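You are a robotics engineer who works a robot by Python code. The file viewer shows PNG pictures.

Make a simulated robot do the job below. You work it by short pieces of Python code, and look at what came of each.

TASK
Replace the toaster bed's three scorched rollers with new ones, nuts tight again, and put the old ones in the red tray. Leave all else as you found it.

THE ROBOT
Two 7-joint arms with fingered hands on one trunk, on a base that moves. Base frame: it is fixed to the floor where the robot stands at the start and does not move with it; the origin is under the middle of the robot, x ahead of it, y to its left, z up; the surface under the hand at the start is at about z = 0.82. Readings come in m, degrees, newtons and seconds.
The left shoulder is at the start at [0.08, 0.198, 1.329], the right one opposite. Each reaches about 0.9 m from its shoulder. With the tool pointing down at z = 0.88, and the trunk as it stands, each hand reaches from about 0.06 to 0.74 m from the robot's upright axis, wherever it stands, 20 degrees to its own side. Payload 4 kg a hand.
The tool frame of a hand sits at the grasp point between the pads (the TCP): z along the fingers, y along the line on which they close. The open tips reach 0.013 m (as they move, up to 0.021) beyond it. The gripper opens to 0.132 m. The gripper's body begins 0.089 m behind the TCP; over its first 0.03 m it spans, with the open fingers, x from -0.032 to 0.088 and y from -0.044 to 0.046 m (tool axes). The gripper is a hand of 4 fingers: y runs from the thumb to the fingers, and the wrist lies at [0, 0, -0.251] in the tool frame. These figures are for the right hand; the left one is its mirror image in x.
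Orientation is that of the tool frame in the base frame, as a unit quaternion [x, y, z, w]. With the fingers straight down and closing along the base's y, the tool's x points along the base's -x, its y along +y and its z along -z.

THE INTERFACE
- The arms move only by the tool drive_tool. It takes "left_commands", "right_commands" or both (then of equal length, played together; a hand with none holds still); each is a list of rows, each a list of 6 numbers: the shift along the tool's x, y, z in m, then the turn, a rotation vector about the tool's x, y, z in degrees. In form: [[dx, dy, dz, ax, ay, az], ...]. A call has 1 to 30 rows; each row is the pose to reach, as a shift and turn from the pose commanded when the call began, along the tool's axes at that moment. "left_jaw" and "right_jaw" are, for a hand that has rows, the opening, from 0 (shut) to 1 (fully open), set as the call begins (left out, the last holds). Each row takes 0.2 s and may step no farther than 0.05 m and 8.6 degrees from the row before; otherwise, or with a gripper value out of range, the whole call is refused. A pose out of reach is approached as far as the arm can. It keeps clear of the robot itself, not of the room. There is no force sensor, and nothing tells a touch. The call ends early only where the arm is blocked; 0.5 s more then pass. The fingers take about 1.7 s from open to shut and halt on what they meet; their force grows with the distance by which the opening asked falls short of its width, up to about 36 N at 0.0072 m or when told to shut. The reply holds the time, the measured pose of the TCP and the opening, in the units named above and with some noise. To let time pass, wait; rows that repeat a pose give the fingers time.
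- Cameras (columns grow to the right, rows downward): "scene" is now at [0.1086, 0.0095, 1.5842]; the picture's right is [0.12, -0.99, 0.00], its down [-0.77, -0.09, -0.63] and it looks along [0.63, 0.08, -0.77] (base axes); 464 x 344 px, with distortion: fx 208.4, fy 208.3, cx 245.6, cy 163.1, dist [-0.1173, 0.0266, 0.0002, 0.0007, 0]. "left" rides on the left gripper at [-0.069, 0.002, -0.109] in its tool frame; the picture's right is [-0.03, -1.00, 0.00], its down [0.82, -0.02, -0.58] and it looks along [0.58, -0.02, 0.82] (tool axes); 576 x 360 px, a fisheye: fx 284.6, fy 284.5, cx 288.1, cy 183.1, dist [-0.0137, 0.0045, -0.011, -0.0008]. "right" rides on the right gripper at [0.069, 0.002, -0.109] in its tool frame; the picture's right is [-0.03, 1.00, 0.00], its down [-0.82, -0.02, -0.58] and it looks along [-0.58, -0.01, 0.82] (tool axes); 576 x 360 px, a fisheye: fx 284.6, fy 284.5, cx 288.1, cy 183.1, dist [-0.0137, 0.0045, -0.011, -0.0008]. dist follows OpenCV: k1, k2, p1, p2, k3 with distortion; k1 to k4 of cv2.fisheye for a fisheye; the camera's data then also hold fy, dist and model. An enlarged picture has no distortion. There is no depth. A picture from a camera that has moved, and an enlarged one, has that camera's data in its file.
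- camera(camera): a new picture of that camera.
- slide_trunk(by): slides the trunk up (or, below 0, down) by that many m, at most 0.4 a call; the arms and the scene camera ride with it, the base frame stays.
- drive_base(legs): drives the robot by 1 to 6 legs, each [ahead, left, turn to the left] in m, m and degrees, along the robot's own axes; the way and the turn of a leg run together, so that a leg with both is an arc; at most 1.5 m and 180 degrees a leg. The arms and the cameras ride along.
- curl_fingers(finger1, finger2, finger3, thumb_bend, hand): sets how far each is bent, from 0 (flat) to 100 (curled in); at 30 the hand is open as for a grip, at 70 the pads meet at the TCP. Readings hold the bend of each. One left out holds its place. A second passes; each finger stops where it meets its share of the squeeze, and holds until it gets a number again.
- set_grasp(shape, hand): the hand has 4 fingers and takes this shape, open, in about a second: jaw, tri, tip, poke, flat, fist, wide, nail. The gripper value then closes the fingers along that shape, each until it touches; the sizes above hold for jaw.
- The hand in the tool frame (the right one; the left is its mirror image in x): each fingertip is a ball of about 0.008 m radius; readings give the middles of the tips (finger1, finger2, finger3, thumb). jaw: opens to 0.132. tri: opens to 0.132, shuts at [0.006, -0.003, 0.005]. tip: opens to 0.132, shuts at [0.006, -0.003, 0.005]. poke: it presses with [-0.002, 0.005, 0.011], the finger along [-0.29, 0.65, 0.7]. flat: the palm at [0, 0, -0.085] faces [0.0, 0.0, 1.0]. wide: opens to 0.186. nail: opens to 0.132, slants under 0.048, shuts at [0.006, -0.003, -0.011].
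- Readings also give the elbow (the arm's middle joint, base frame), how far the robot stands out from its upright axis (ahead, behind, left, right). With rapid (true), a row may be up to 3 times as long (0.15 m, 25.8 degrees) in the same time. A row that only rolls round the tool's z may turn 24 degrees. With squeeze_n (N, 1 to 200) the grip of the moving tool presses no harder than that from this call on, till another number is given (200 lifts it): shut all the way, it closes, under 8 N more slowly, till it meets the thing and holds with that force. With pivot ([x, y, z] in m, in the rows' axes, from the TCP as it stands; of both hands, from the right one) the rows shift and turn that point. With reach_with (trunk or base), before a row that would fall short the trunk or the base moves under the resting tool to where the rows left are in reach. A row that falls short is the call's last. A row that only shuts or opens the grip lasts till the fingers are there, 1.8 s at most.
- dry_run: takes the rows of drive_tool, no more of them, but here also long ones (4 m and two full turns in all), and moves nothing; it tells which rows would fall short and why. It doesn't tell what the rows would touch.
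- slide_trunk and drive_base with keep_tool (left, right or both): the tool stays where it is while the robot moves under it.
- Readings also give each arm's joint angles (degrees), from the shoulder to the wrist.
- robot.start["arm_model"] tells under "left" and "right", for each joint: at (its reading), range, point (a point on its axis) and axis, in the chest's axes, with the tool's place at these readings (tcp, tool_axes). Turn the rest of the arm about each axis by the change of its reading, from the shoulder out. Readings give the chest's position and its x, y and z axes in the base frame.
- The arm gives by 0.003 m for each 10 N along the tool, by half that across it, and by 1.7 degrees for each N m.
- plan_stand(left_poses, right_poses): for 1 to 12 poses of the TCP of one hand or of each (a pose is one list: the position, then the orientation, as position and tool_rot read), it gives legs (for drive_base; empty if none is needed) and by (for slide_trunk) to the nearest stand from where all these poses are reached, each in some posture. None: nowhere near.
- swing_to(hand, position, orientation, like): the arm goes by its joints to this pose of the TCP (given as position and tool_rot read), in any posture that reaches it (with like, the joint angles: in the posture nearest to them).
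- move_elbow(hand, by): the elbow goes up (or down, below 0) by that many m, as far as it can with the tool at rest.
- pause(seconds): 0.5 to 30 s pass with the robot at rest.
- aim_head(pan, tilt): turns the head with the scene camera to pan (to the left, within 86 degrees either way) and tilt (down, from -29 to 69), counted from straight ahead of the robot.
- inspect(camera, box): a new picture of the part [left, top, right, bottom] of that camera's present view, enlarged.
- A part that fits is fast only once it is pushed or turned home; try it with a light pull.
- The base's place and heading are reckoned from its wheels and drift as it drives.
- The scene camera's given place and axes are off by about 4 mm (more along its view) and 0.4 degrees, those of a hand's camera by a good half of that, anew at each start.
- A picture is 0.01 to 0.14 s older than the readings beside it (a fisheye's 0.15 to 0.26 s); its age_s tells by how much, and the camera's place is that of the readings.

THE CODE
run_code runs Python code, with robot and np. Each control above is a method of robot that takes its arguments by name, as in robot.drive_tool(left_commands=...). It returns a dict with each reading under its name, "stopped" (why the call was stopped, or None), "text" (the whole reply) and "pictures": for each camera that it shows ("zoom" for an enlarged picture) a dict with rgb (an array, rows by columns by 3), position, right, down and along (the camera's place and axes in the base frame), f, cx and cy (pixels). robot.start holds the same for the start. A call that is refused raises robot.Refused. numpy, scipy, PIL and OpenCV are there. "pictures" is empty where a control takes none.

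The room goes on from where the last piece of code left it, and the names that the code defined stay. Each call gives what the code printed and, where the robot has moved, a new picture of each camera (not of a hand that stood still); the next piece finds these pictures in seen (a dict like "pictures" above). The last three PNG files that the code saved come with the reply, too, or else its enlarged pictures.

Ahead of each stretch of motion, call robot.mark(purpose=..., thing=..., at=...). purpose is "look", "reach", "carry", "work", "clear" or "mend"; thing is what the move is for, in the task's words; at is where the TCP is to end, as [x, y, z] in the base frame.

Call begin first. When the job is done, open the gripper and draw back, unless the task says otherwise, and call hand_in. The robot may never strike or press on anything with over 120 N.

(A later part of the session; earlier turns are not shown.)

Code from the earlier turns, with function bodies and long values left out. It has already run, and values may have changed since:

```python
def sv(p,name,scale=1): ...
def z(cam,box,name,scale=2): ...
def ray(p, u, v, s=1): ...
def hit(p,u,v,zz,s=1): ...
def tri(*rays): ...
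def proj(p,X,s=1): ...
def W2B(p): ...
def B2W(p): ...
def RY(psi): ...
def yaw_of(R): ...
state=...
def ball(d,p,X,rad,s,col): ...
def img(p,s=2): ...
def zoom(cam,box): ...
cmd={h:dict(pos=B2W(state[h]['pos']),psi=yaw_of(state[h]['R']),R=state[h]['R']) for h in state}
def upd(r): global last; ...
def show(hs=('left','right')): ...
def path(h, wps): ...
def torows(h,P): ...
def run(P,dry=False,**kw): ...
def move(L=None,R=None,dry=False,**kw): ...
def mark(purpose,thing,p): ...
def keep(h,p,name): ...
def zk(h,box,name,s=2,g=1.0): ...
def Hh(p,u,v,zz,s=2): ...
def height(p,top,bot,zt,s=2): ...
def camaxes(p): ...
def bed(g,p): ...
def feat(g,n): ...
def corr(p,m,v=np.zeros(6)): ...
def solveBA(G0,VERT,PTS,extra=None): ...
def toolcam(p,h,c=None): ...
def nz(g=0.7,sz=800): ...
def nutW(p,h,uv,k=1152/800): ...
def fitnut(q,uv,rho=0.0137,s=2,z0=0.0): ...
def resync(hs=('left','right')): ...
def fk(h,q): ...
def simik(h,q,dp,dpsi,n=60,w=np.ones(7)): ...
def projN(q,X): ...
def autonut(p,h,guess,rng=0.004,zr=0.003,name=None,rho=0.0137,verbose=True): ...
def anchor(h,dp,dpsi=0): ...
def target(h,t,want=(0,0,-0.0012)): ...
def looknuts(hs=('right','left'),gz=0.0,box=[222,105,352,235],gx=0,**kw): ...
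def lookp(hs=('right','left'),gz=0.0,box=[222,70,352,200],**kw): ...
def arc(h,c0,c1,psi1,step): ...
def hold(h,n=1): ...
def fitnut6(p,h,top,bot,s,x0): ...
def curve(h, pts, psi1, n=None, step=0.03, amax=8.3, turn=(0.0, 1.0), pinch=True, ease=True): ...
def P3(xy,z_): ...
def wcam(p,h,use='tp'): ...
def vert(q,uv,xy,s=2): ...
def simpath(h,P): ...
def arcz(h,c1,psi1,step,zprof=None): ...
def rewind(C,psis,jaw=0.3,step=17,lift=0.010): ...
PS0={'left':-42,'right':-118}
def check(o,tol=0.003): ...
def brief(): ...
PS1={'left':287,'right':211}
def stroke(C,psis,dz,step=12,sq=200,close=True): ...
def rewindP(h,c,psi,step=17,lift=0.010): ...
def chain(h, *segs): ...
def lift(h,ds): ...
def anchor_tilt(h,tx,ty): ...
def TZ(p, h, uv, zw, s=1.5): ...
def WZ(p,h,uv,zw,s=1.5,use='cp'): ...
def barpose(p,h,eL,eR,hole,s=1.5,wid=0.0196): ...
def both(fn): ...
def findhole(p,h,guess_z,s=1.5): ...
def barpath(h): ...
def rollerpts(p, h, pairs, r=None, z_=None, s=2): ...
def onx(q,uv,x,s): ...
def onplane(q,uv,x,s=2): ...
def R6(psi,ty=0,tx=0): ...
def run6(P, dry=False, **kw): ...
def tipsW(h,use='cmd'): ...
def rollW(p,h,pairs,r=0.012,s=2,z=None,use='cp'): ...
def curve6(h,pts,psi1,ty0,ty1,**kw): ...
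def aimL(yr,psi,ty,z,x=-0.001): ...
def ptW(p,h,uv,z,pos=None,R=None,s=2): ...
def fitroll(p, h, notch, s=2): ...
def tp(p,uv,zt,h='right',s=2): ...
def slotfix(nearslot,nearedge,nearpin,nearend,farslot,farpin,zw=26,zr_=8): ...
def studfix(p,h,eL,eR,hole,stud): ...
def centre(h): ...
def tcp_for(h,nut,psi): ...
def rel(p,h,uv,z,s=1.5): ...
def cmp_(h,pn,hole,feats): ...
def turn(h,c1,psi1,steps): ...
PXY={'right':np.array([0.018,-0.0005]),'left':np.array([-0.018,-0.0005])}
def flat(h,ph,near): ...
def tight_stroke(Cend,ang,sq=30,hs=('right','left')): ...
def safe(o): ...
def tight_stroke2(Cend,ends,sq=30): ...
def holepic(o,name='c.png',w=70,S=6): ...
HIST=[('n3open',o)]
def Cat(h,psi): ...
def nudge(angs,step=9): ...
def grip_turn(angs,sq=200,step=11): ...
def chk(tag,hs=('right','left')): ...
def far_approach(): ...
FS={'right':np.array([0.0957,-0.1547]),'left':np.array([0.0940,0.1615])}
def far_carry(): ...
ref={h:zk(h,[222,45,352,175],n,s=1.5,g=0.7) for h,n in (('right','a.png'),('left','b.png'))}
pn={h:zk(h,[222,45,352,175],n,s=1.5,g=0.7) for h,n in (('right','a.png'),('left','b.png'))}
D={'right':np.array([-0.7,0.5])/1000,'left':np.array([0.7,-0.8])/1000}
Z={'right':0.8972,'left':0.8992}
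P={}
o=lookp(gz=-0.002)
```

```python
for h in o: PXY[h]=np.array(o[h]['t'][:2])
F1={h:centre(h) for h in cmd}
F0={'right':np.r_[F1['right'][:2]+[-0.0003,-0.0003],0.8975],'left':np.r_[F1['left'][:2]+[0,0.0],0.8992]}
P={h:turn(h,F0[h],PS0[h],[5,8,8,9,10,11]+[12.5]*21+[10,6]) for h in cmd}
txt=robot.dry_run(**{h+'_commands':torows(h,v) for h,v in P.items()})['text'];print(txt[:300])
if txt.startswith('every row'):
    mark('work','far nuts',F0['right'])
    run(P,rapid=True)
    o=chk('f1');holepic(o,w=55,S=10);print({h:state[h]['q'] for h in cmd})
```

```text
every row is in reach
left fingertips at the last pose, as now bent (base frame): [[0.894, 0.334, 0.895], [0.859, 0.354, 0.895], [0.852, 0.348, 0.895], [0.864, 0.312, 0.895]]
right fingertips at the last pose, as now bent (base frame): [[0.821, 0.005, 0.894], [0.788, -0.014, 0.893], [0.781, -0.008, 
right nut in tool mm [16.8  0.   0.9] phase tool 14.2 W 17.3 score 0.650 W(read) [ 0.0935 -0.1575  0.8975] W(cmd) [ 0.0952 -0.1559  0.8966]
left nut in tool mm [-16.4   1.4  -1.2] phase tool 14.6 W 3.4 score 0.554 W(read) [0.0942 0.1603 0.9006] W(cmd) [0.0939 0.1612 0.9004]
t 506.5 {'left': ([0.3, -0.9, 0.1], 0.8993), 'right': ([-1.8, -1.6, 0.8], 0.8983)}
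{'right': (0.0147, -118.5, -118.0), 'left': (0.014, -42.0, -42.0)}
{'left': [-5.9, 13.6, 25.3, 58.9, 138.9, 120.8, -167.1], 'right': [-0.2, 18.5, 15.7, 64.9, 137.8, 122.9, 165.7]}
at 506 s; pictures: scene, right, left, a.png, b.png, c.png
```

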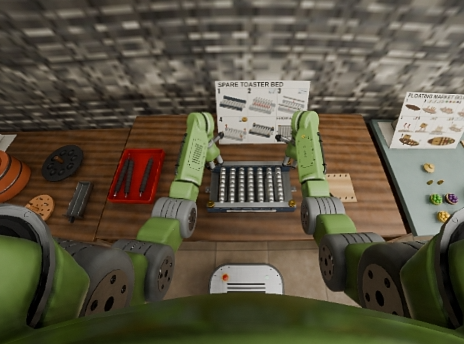

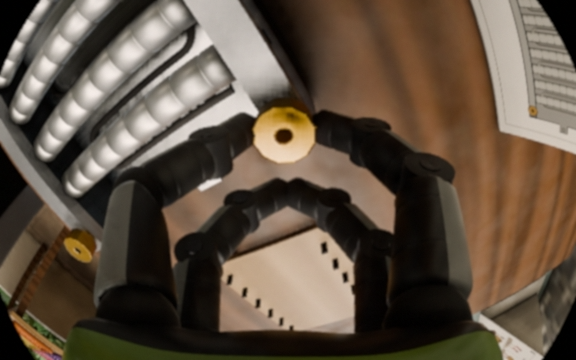

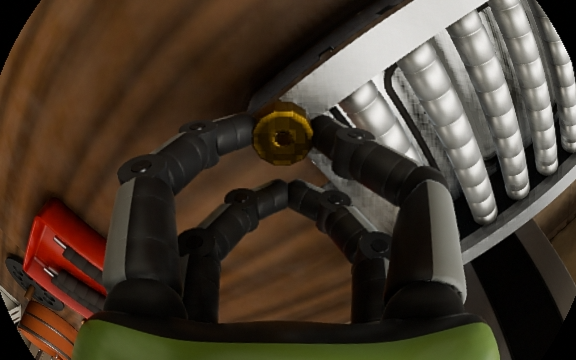

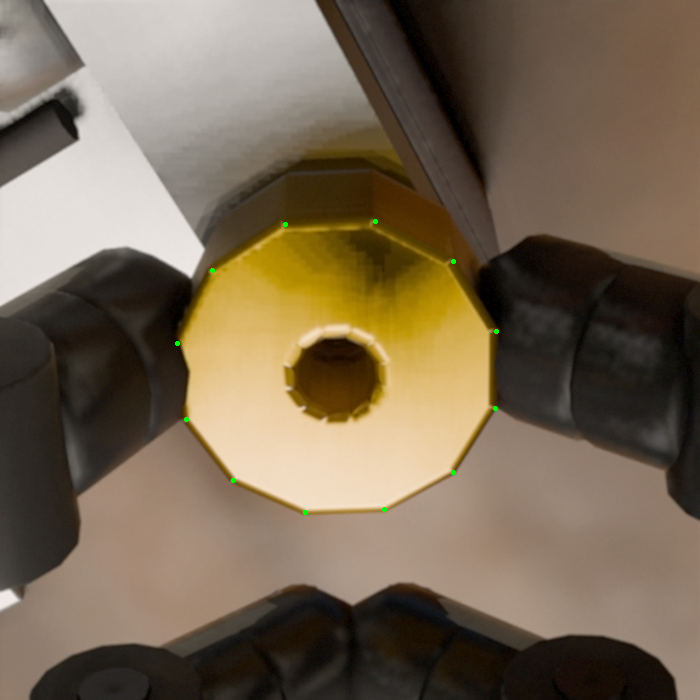

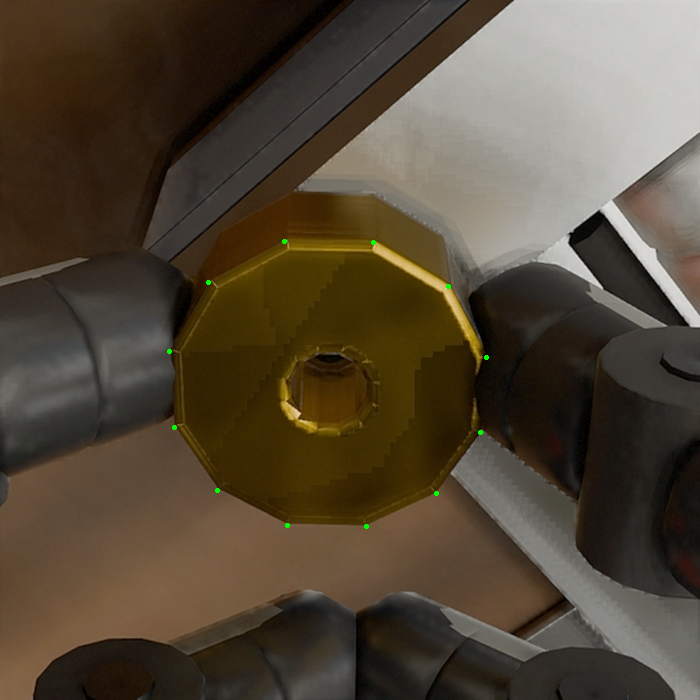

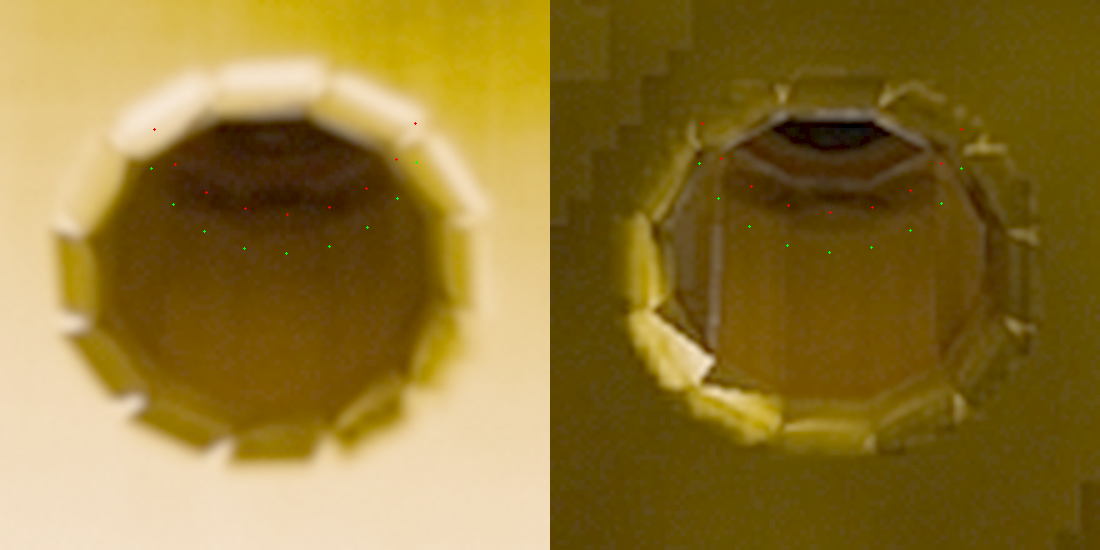

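```python
PXY['right']=np.array([0.018,-0.0005]);PXY['left']=np.array([-0.018,-0.0005])
C1={'right':np.array([0.0960,-0.1545,0.8972]),'left':np.array([0.0941,0.1609,0.8995])}
C0_={'right':np.array([0.0952,-0.1559,0.8972]),'left':np.array([0.0939,0.1612,0.8985])}
rewind(C1,{'right':211.5,'left':287})
o=chk('f1open');holepic(o,w=55,S=10)
```

```text
right nut in tool mm [16.8 -0.8 -0.5] phase tool 13.9 W 17.6 score 0.650 W(read) [ 0.0931 -0.1568  0.8988] W(cmd) [ 0.0949 -0.1549  0.8977]
left nut in tool mm [-17.2  -1.3  -2. ] phase tool 14.0 W 3.0 score 0.576 W(read) [0.0922 0.1611 0.9   ] W(cmd) [0.0931 0.1615 0.9015]
t 512.3 {'left': ([-0.9, -0.4, -1.6], 0.8979), 'right': ([-1.8, -1.9, 1.1], 0.8983)}
{'right': (0.0404, -148.5, 211.5), 'left': (0.04, -73.0, 287.0)}
at 512 s; pictures: scene, right, left, a.png, b.png, c.png
```

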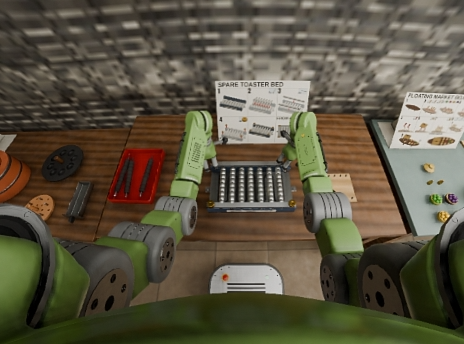

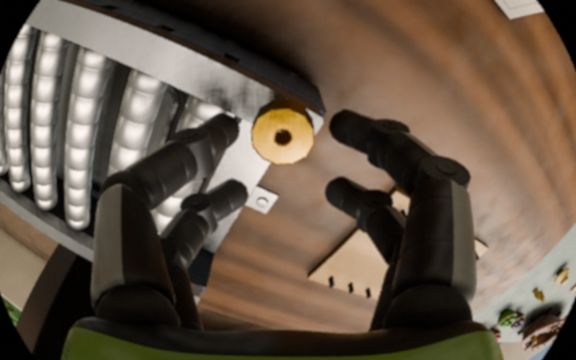

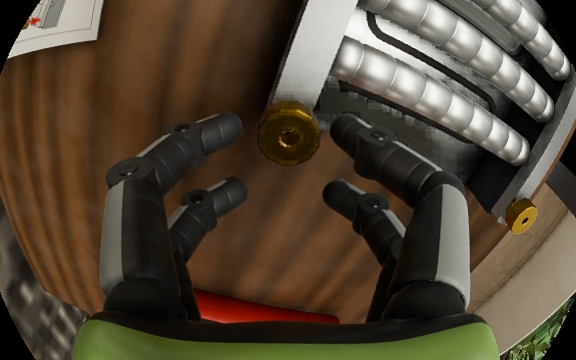

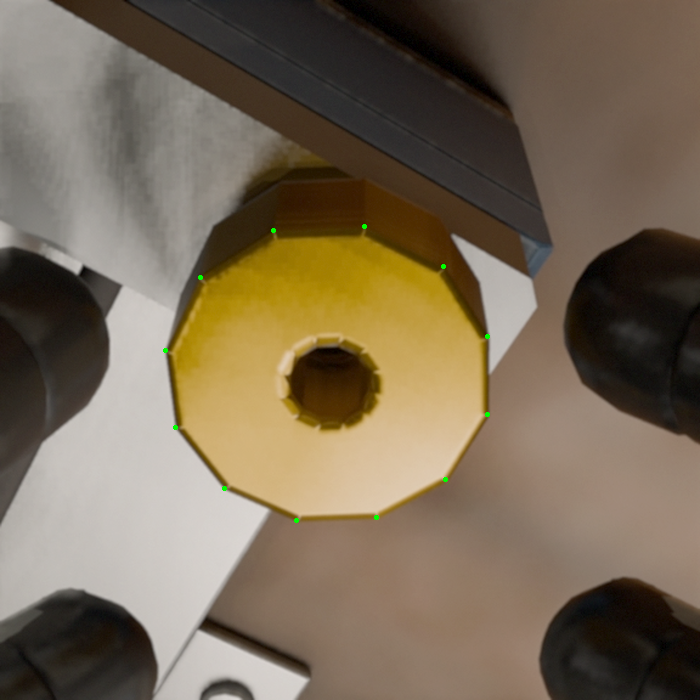

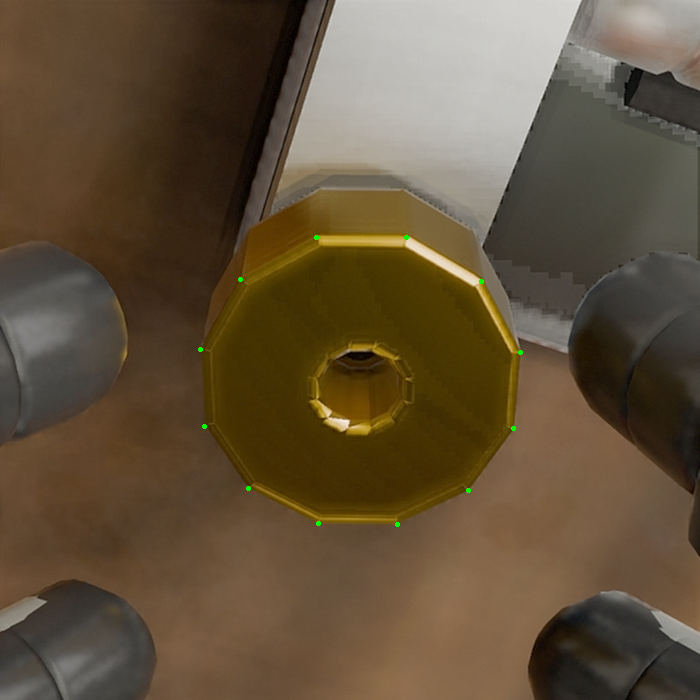

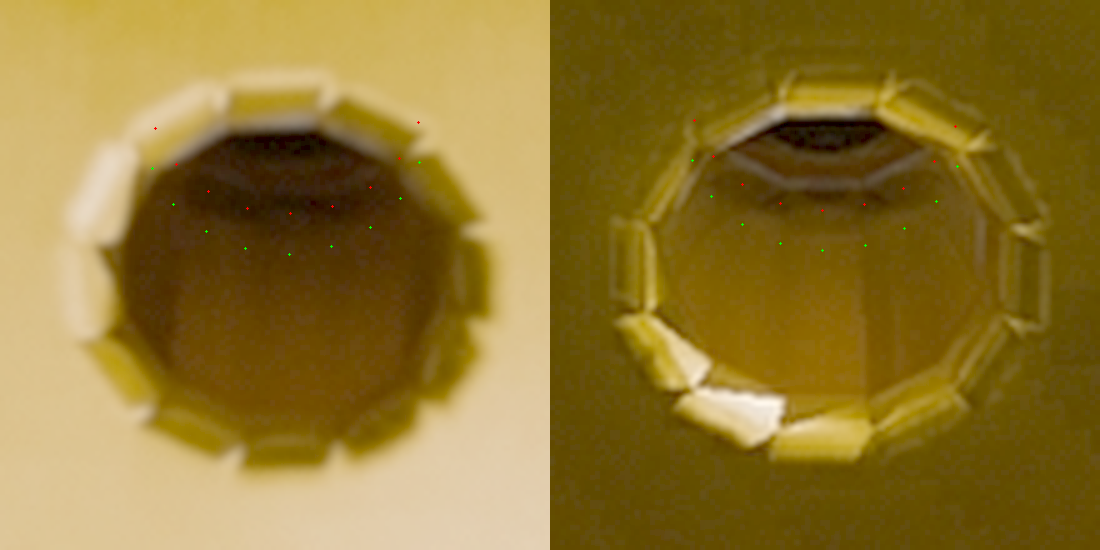

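```python
safe(o)
C1={'right':np.array([0.0952,-0.1548,0.8970]),'left':np.array([0.0934,0.1614,0.8995])}
tight_stroke2(C0_,PS0)
o1=chk('f2');safe(o1)
rewind(C1,{'right':211.5,'left':287})
o=chk('f2open');holepic(o,w=55,S=10)
```

```text
right nut in tool mm [17.1 -0.6 -0.5] phase tool 15.2 W 16.4 score 0.658 W(read) [ 0.0931 -0.1584  0.8973] W(cmd) [ 0.0947 -0.1567  0.8977]
left nut in tool mm [-17.   -0.7  -2.2] phase tool 16.9 W 0.9 score 0.568 W(read) [0.0934 0.1604 0.8996] W(cmd) [0.093  0.1617 0.9007]
t 519.4 {'left': ([0.5, -1.3, -1.2], 0.8973), 'right': ([-1.6, -1.7, -0.5], 0.8967)}
{'right': (0.0156, -118.5, -118.0), 'left': (0.0161, -42.3, -42.0)}
right nut in tool mm [19.   0.  -0.3] phase tool 15.1 W 16.5 score 0.648 W(read) [ 0.0922 -0.1569  0.8975] W(cmd) [ 0.0964 -0.1547  0.8973]
left nut in tool mm [-18.4  -1.    0.4] phase tool 16.5 W 0.7 score 0.591 W(read) [0.0932 0.1589 0.8989] W(cmd) [0.093  0.1608 0.8991]
t 525.1 {'left': ([0.1, -1.9, -0.3], 0.8992), 'right': ([-4.1, -2.2, 0.2], 0.8972)}
{'right': (0.0389, -148.4, 211.5), 'left': (0.0393, -72.8, 287.0)}
at 525 s; pictures: scene, a.png, b.png, c.png
```

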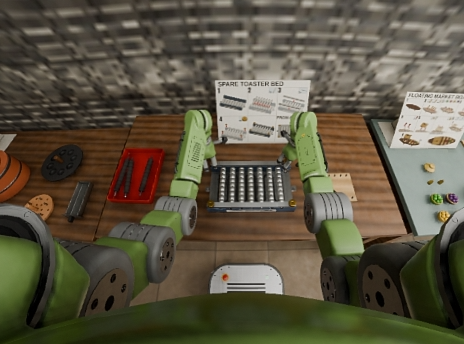

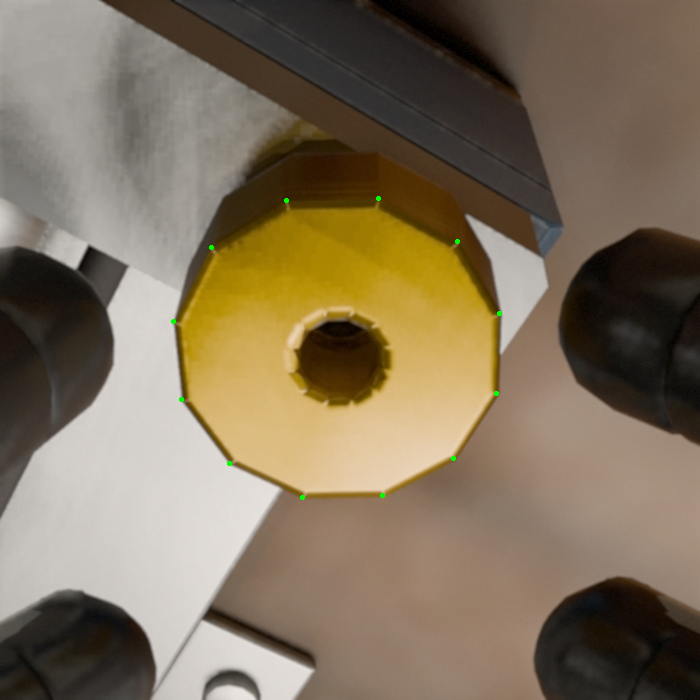

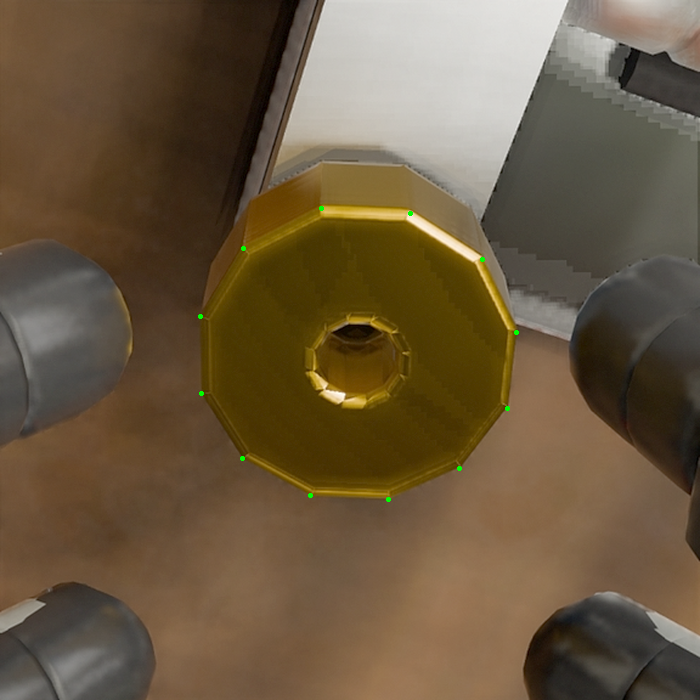

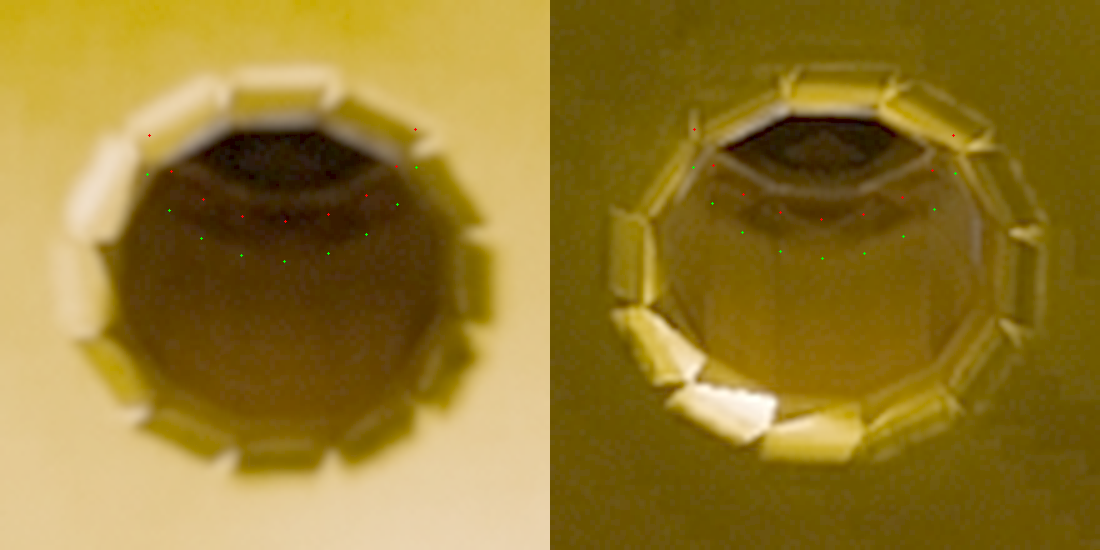

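```python
C1={'right':np.array([0.0957,-0.1547,0.8970]),'left':np.array([0.0932,0.1611,0.8988])}
C0_={'right':np.array([0.0949,-0.1563,0.8973]),'left':np.array([0.0934,0.1614,0.8983])}
for k in (3,4):
    safe(o)
    tight_stroke2(C0_,PS0)
    o1=chk('f%d'%k);safe(o1)
    psis={}
    for h in cmd:
        f=PS1[h]+(((o1[h]['ph']+15-PS1[h])+15)%30-15)
        psis[h]=min(f,PS1[h]+1.0)
    rewind(C1,psis)
    o=chk('f%dopen'%k)
holepic(o,w=55,S=10)
```

```text
right nut in tool mm [18.5 -0.5  0.5] phase tool 11.4 W 20.3 score 0.648 W(read) [ 0.0928 -0.157   0.8966] W(cmd) [ 0.0951 -0.1559  0.8968]
left nut in tool mm [-18.   -0.3  -1.8] phase tool 11.8 W 5.9 score 0.576 W(read) [0.0928 0.1603 0.8987] W(cmd) [0.0936 0.1616 0.9001]
t 532.0 {'left': ([-0.7, -1.2, -1.4], 0.8969), 'right': ([-2.4, -1.1, -0.2], 0.8971)}
{'right': (0.0164, -118.2, -118.0), 'left': (0.0134, -42.3, -42.0)}
right nut in tool mm [18.6  0.  -0.2] phase tool 11.8 W 20.3 score 0.658 W(read) [ 0.0944 -0.1564  0.8975] W(cmd) [ 0.0965 -0.1549  0.8972]
left nut in tool mm [-17.3  -1.6  -0.3] phase tool 12.2 W 5.8 score 0.572 W(read) [0.0926 0.1585 0.8983] W(cmd) [0.0919 0.1615 0.8991]
t 537.9 {'left': ([0.7, -3.0, -0.8], 0.898), 'right': ([-2.1, -1.6, 0.3], 0.8973)}
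{'right': (0.0403, -147.9, 212.0), 'left': (0.0395, -72.0, 288.0)}
right nut in tool mm [17.7 -0.4  1.2] phase tool 11.3 W 20.5 score 0.619 W(read) [ 0.0927 -0.1575  0.8959] W(cmd) [ 0.0949 -0.1567  0.8961]
left nut in tool mm [-17.8  -1.2  -0.9] phase tool 11.9 W 5.9 score 0.566 W(read) [0.0933 0.1596 0.8985] W(cmd) [0.0928 0.161  0.8992]
t 544.7 {'left': ([0.6, -1.4, -0.7], 0.8976), 'right': ([-2.2, -0.8, -0.2], 0.8971)}
{'right': (0.0142, -118.2, -118.0), 'left': (0.0157, -42.2, -42.0)}
right nut in tool mm [17.6 -0.3  0.8] phase tool 11.9 W 20.0 score 0.657 W(read) [ 0.0935 -0.1563  0.8956] W(cmd) [ 0.0955 -0.1551  0.8962]
left nut in tool mm [-18.   -0.7   1.3] phase tool 11.2 W 6.9 score 0.583 W(read) [0.094  0.1604 0.8961] W(cmd) [0.093  0.161  0.8975]
t 550.4 {'left': ([1.0, -0.6, -1.4], 0.8974), 'right': ([-2.0, -1.1, -0.6], 0.8964)}
{'right': (0.0404, -148.1, 212.0), 'left': (0.0404, -71.9, 288.0)}
at 550 s; pictures: scene, a.png, b.png, c.png
```

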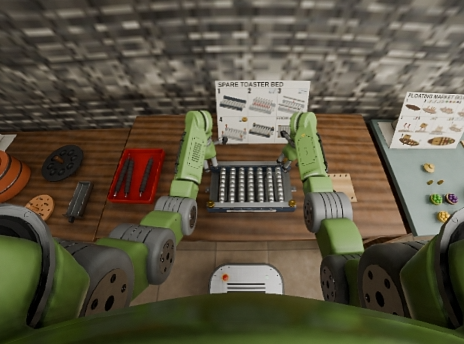

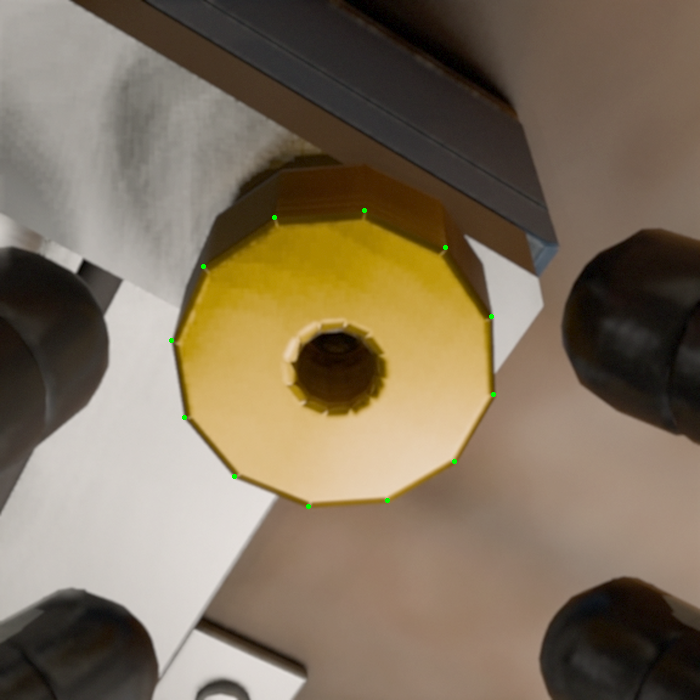

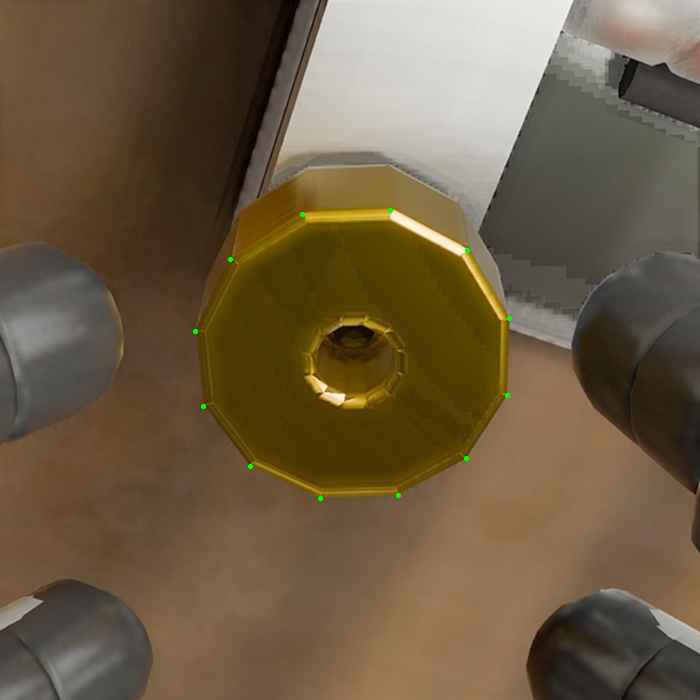

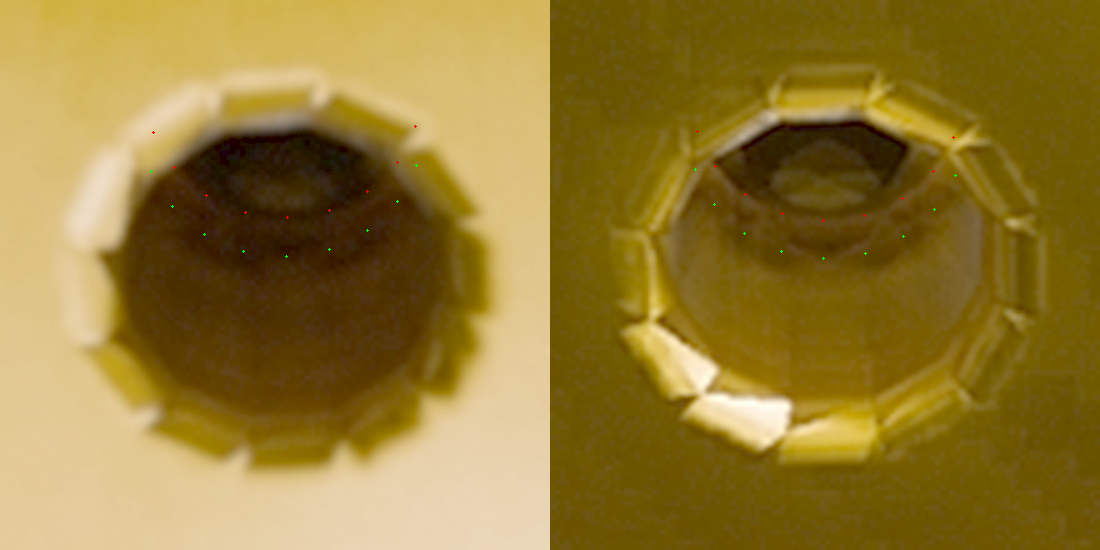

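```python
safe(o)
tight_stroke2(C0_,PS0,sq=200)
o=chk('f5');holepic(o,w=55,S=10)
```

```text
right nut in tool mm [17.7 -0.3  2.4] phase tool 14.3 W 17.5 score 0.600 W(read) [ 0.0928 -0.1571  0.894 ] W(cmd) [ 0.095  -0.1567  0.8949]
left nut in tool mm [-17.5  -0.3  -0.1] phase tool 8.1 W 10.1 score 0.525 W(read) [0.0935 0.1601 0.8965] W(cmd) [0.0932 0.1618 0.8984]
t 557.5 {'left': ([0.3, -1.8, -1.9], 0.8964), 'right': ([-2.2, -0.5, -1.0], 0.8963)}
{'right': (0.016, -118.2, -118.0), 'left': (0.0151, -41.8, -42.0)}
at 557 s; pictures: scene, right, left, a.png, b.png, c.png
```

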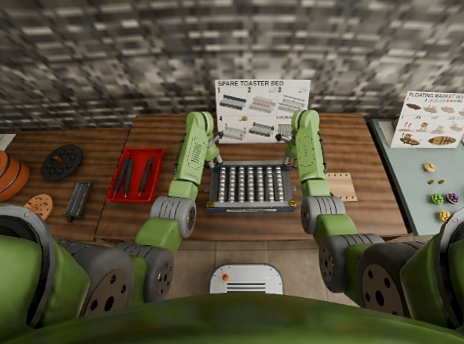

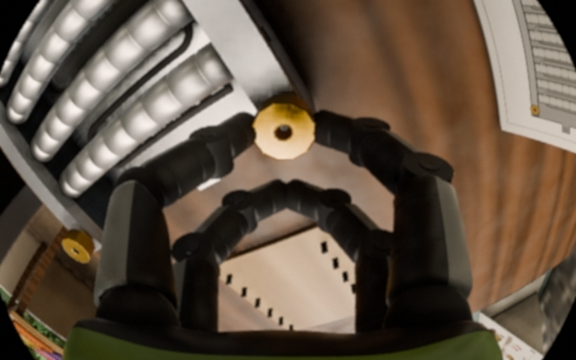

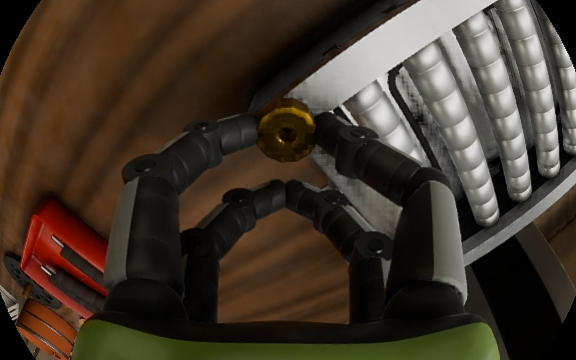

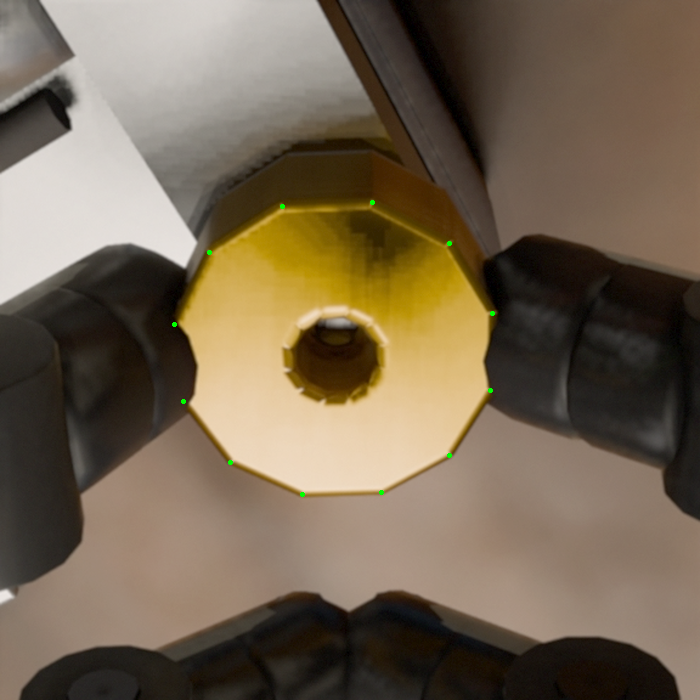

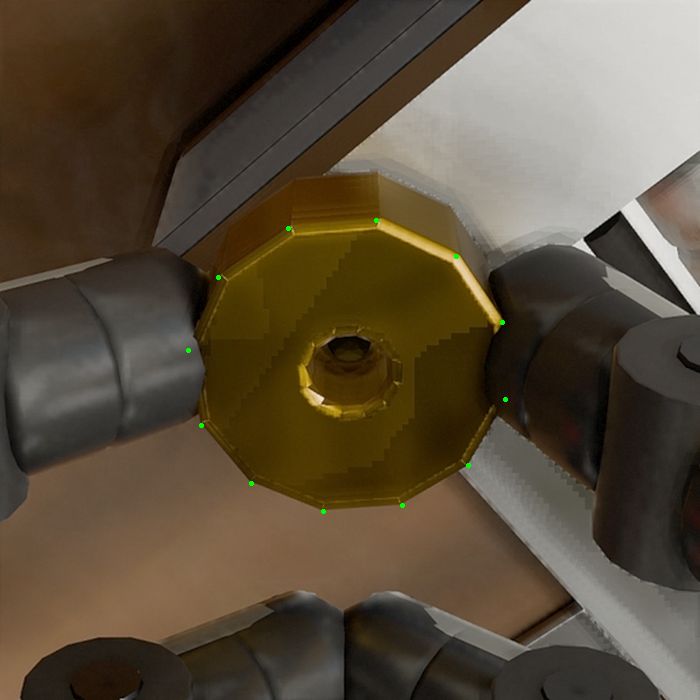

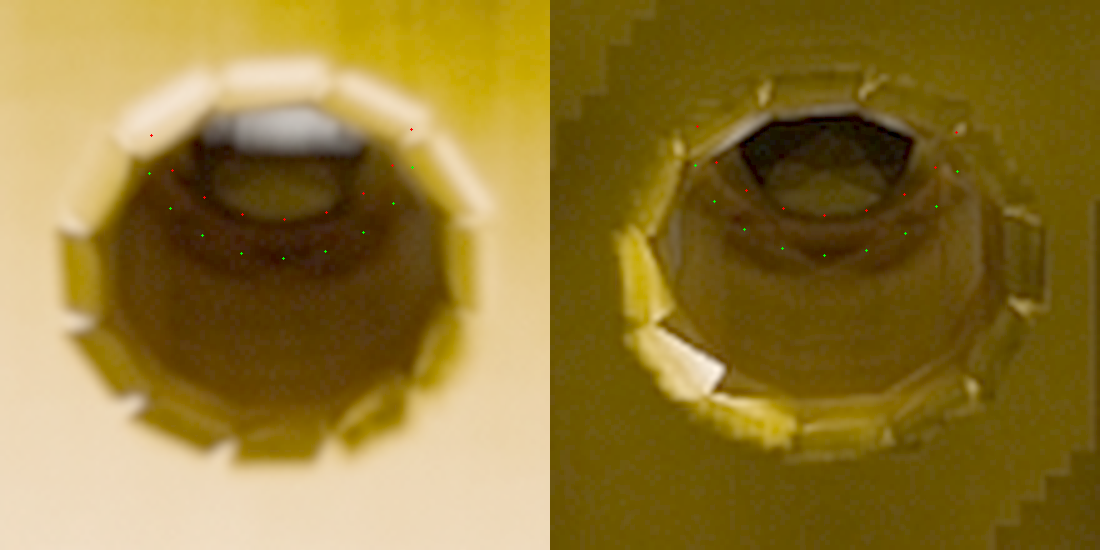

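```python
C1['right'][2]=0.8966;C0_['right'][2]=0.8970;C1['left'][2]=0.8982;C0_['left'][2]=0.8982
psis={'right':124.5,'left':207}
rewind({h:Cat(h,psis[h]) for h in psis},psis)
o=chk('f5open')
```

```text
right nut in tool mm [16.7 -0.6  0.9] phase tool 16.1 W 18.1 score 0.582 W(read) [ 0.0947 -0.1557  0.8979] W(cmd) [ 0.0948 -0.154   0.8958]
left nut in tool mm [-18.3   0.3  -0. ] phase tool 17.4 W 9.7 score 0.534 W(read) [0.0935 0.159  0.8967] W(cmd) [0.0934 0.1603 0.8982]
t 562.2 {'left': ([0.1, -1.3, -1.5], 0.8967), 'right': ([-0.0, -1.6, 2.1], 0.8988)}
{'right': (0.0409, 124.2, 124.5), 'left': (0.0412, -152.9, 207.0)}
at 562 s; pictures: scene, right, left, a.png, b.png
```

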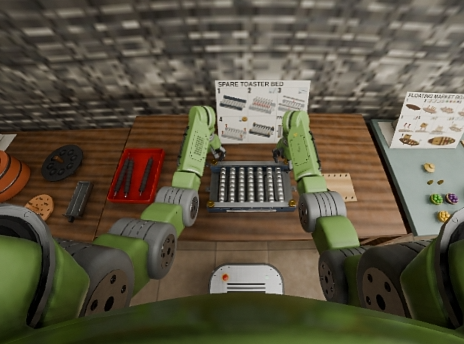

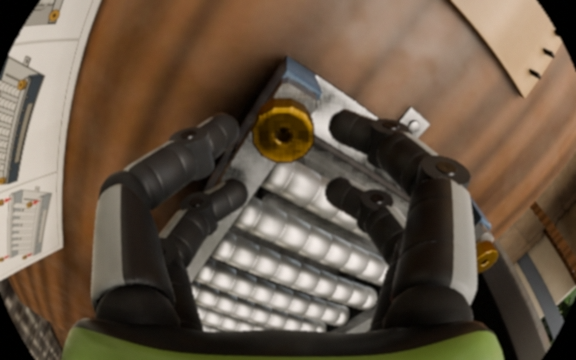

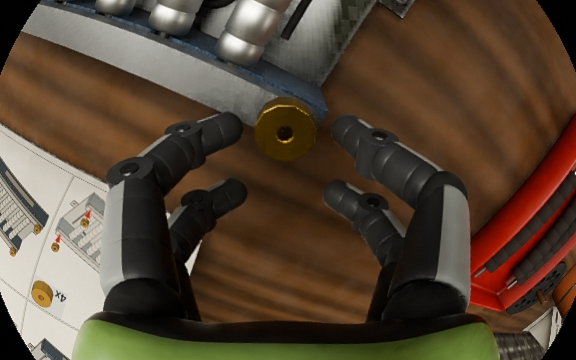

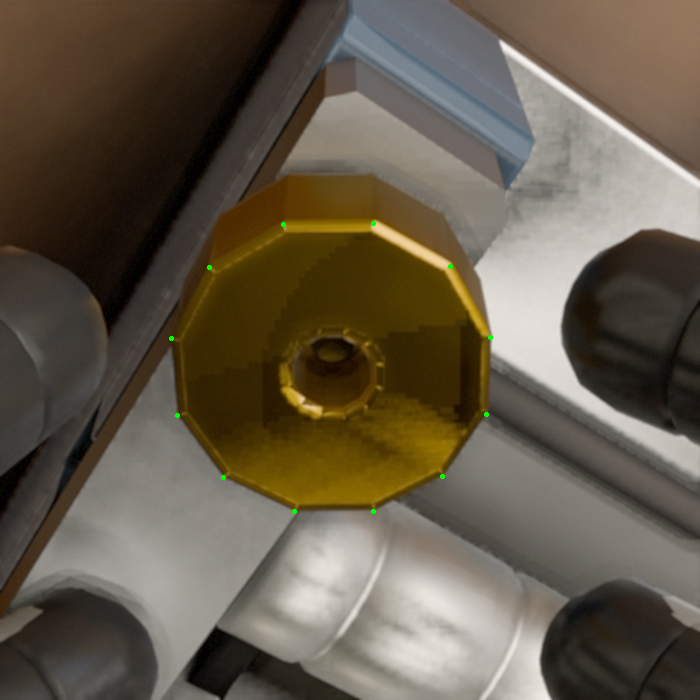

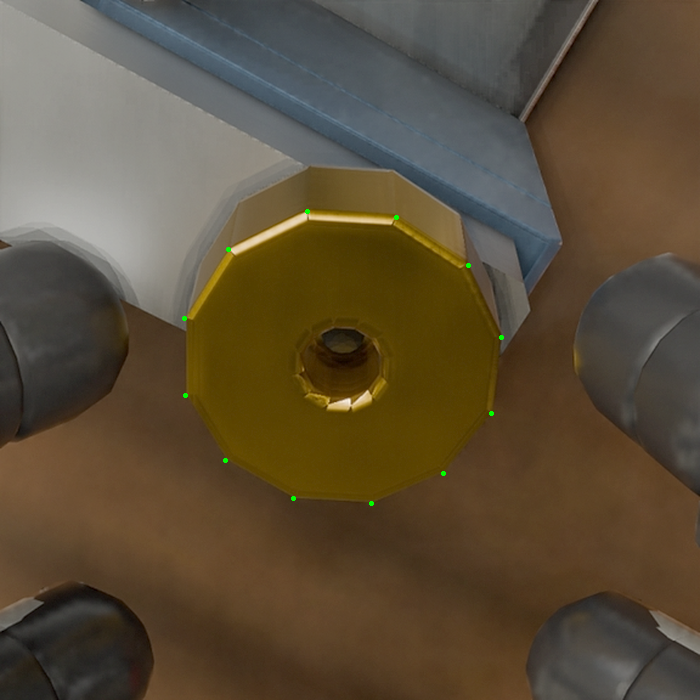

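```python
safe(o)
grip_turn({'right':100,'left':100})
o=chk('f6a')
```

```text
right nut in tool mm [16.5 -1.7 -0. ] phase tool 12.4 W 12.4 score 0.509 W(read) [ 0.094  -0.158   0.8975] W(cmd) [ 0.0971 -0.1561  0.8969]
left nut in tool mm [-16.8  -2.7  -4.8] phase tool 0.5 W 17.3 score 0.212 W(read) [0.0901 0.1733 0.8997] W(cmd) [0.0958 0.1608 0.903 ]
t 565.8 {'left': ([-5.4, 12.6, -3.3], 0.8949), 'right': ([-3.2, -1.8, 0.5], 0.8973)}
{'right': (0.0165, 24.8, 24.5), 'left': (0.005, 107.9, 107.0)}
at 566 s; pictures: scene, right, left, a.png, b.png
```

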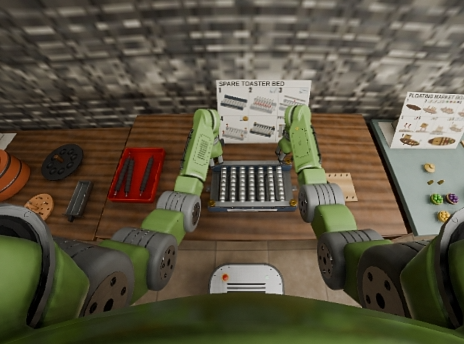

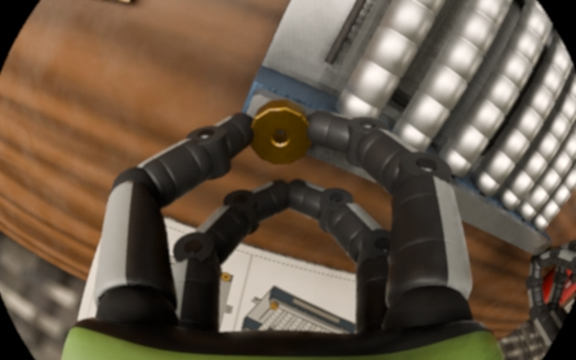

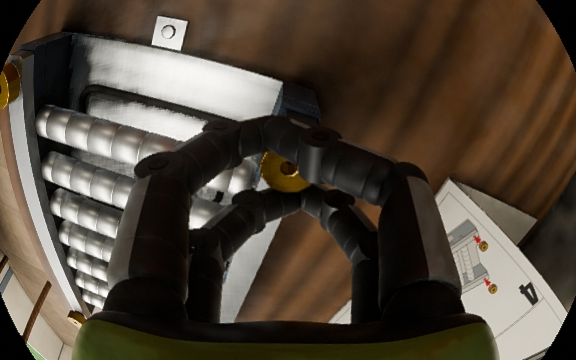

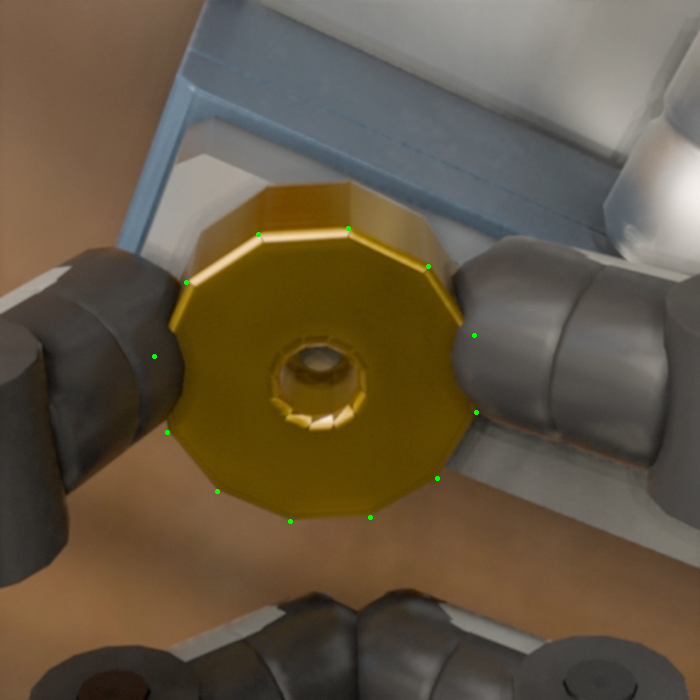

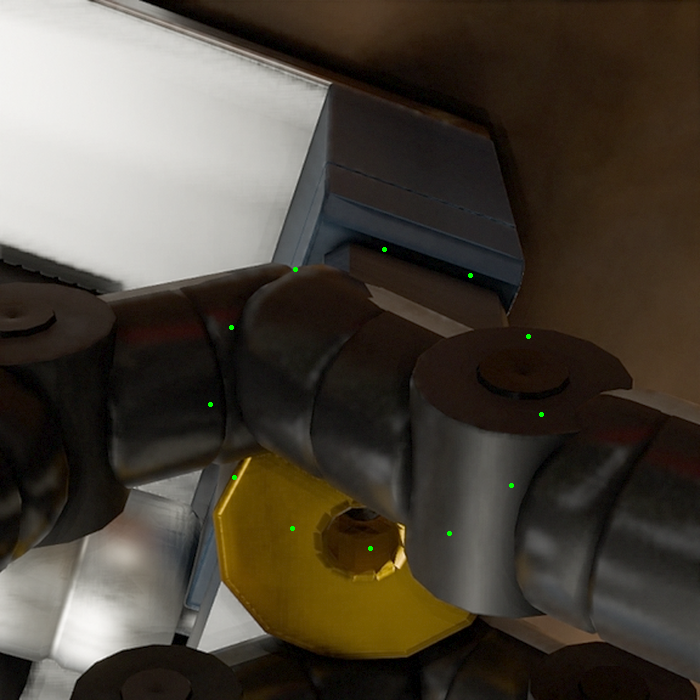

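```python
mark('mend','far-left nut',Cat('left',107))
run({'left':hold('left')},left_jaw=0.3)
o=chk('f6b');show()
```

```text
right nut in tool mm [15.1 -2.   1.4] phase tool 12.7 W 12.0 score 0.503 W(read) [ 0.0933 -0.1569  0.8967] W(cmd) [ 0.0985 -0.1557  0.8954]
left nut in tool mm [-15.6  -0.5   0.6] phase tool 16.3 W 2.8 score 0.170 W(read) [0.0766 0.1696 0.8969] W(cmd) [0.094  0.1589 0.8976]
t 571.3 {'left': ([-16.8, 10.8, -1.1], 0.8971), 'right': ([-5.3, -1.2, 1.4], 0.8982)}
{'right': (0.0163, 24.7, 24.5), 'left': (0.034, 109.2, 107.0)}
t 571.3 stopped None trunk [-0.824, 0.016]
left pos [0.0813 0.1547 0.8971] err mm [-16.8  10.8  -1.1] yaw 109.2 (cmd 107.0) tilt [-0.82  1.11] w 0.034 q [-8.7, 20.2, 16.4, 61.2, 136.4, 122.8, -14.5] bend [58.0, 58.0, 58.0, 62.0]
   tips [[-0.0182, 0.0274, 0.005], [0.0183, 0.0269, 0.0052], [0.0177, -0.0278, 0.0055], [-0.0172, -0.0122, 0.0002]]
right pos [ 0.1062 -0.1488  0.8982] err mm [-5.3 -1.2  1.4] yaw 24.7 (cmd 24.5) tilt [ 0.54 -0.18] w 0.0163 q [-2.6, 20.6, 24.8, 48.3, 142.2, 114.3, 29.8] bend [66.0, 71.0, 72.0, 62.0]
   tips [[0.0183, 0.0163, 0.0037], [-0.0174, 0.0063, 0.0039], [-0.0183, -0.0034, 0.0037], [0.0179, -0.0205, 0.0051]]
at 571 s; pictures: scene, left, a.png, b.png
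```

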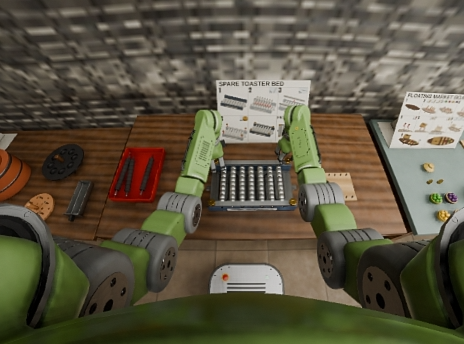

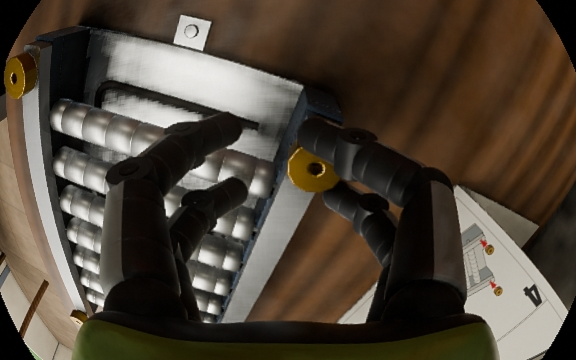

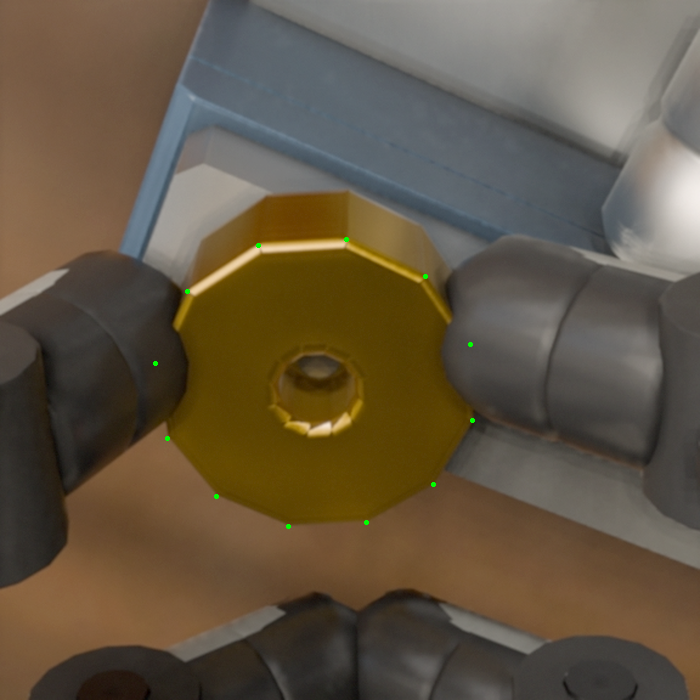

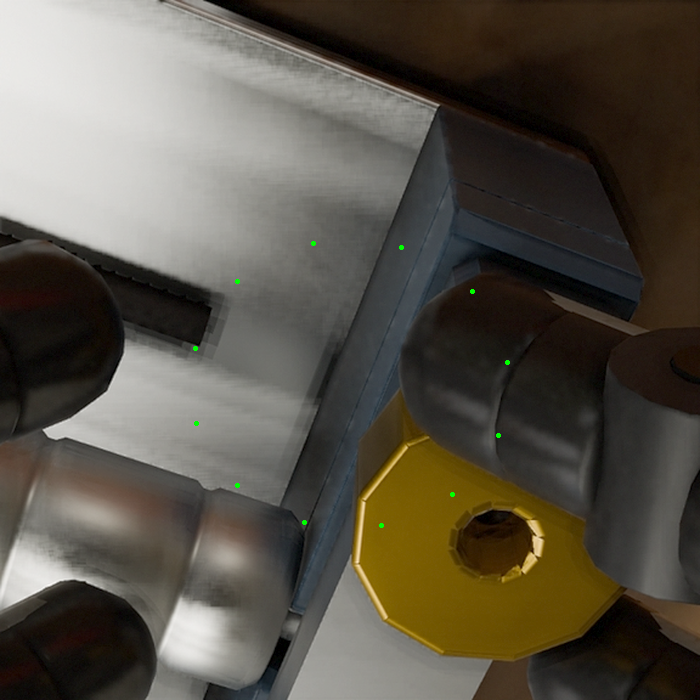

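```python
a=B2W(state['left']['pos'])+np.array([-0.0005,0.0025,0]);c=cmd['left']['pos']
P={'left':[(c+(a-c)*0.6+[0,0,0.001],108),(a+[0,0,0.003],108),(a+[0,0,0.008],108),(a+[0,0,0.016],108),(a+[0,0,0.024],108)],'right':hold('right',5)}
mark('mend','far-left nut',a+[0,0,0.024])
run(P,right_jaw=0.3)
brief();show()
o=lookp(('right',))
```

```text
t 572.9 {'left': ([0.2, -3.0, 1.0], 0.9221), 'right': ([-2.4, -2.7, 2.8], 0.8996)}
t 572.9 stopped None trunk [-0.824, 0.016]
left pos [0.0809 0.1543 0.9221] err mm [ 0.2 -3.   1. ] yaw 108.2 (cmd 108.0) tilt [ 0.14 -0.21] w 0.0413 q [-7.7, 15.9, 21.4, 65.8, 133.6, 129.2, -20.4] bend [58.0, 58.0, 59.0, 57.0]
   tips [[-0.0182, 0.0274, 0.005], [0.0183, 0.0269, 0.0052], [0.0181, -0.0265, 0.0051], [-0.0181, -0.03, 0.0062]]
right pos [ 0.109  -0.1504  0.8996] err mm [-2.4 -2.7  2.8] yaw 24.2 (cmd 24.5) tilt [-0.11 -0.04] w 0.0399 q [-2.9, 19.6, 26.0, 49.1, 141.1, 116.2, 29.4] bend [58.0, 58.0, 59.0, 58.0]
   tips [[0.0168, 0.0274, 0.005], [-0.018, 0.0275, 0.0049], [-0.0182, -0.0263, 0.0049], [0.0183, -0.0275, 0.0053]]
right nut in tool mm [18.8  0.8  0.2] phase tool 11.9 W 12.4 score 0.566 W(read) [ 0.0915 -0.1574  0.8995] W(cmd) [ 0.094  -0.1548  0.8967]
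at 573 s; pictures: scene, right, left, a.png
```

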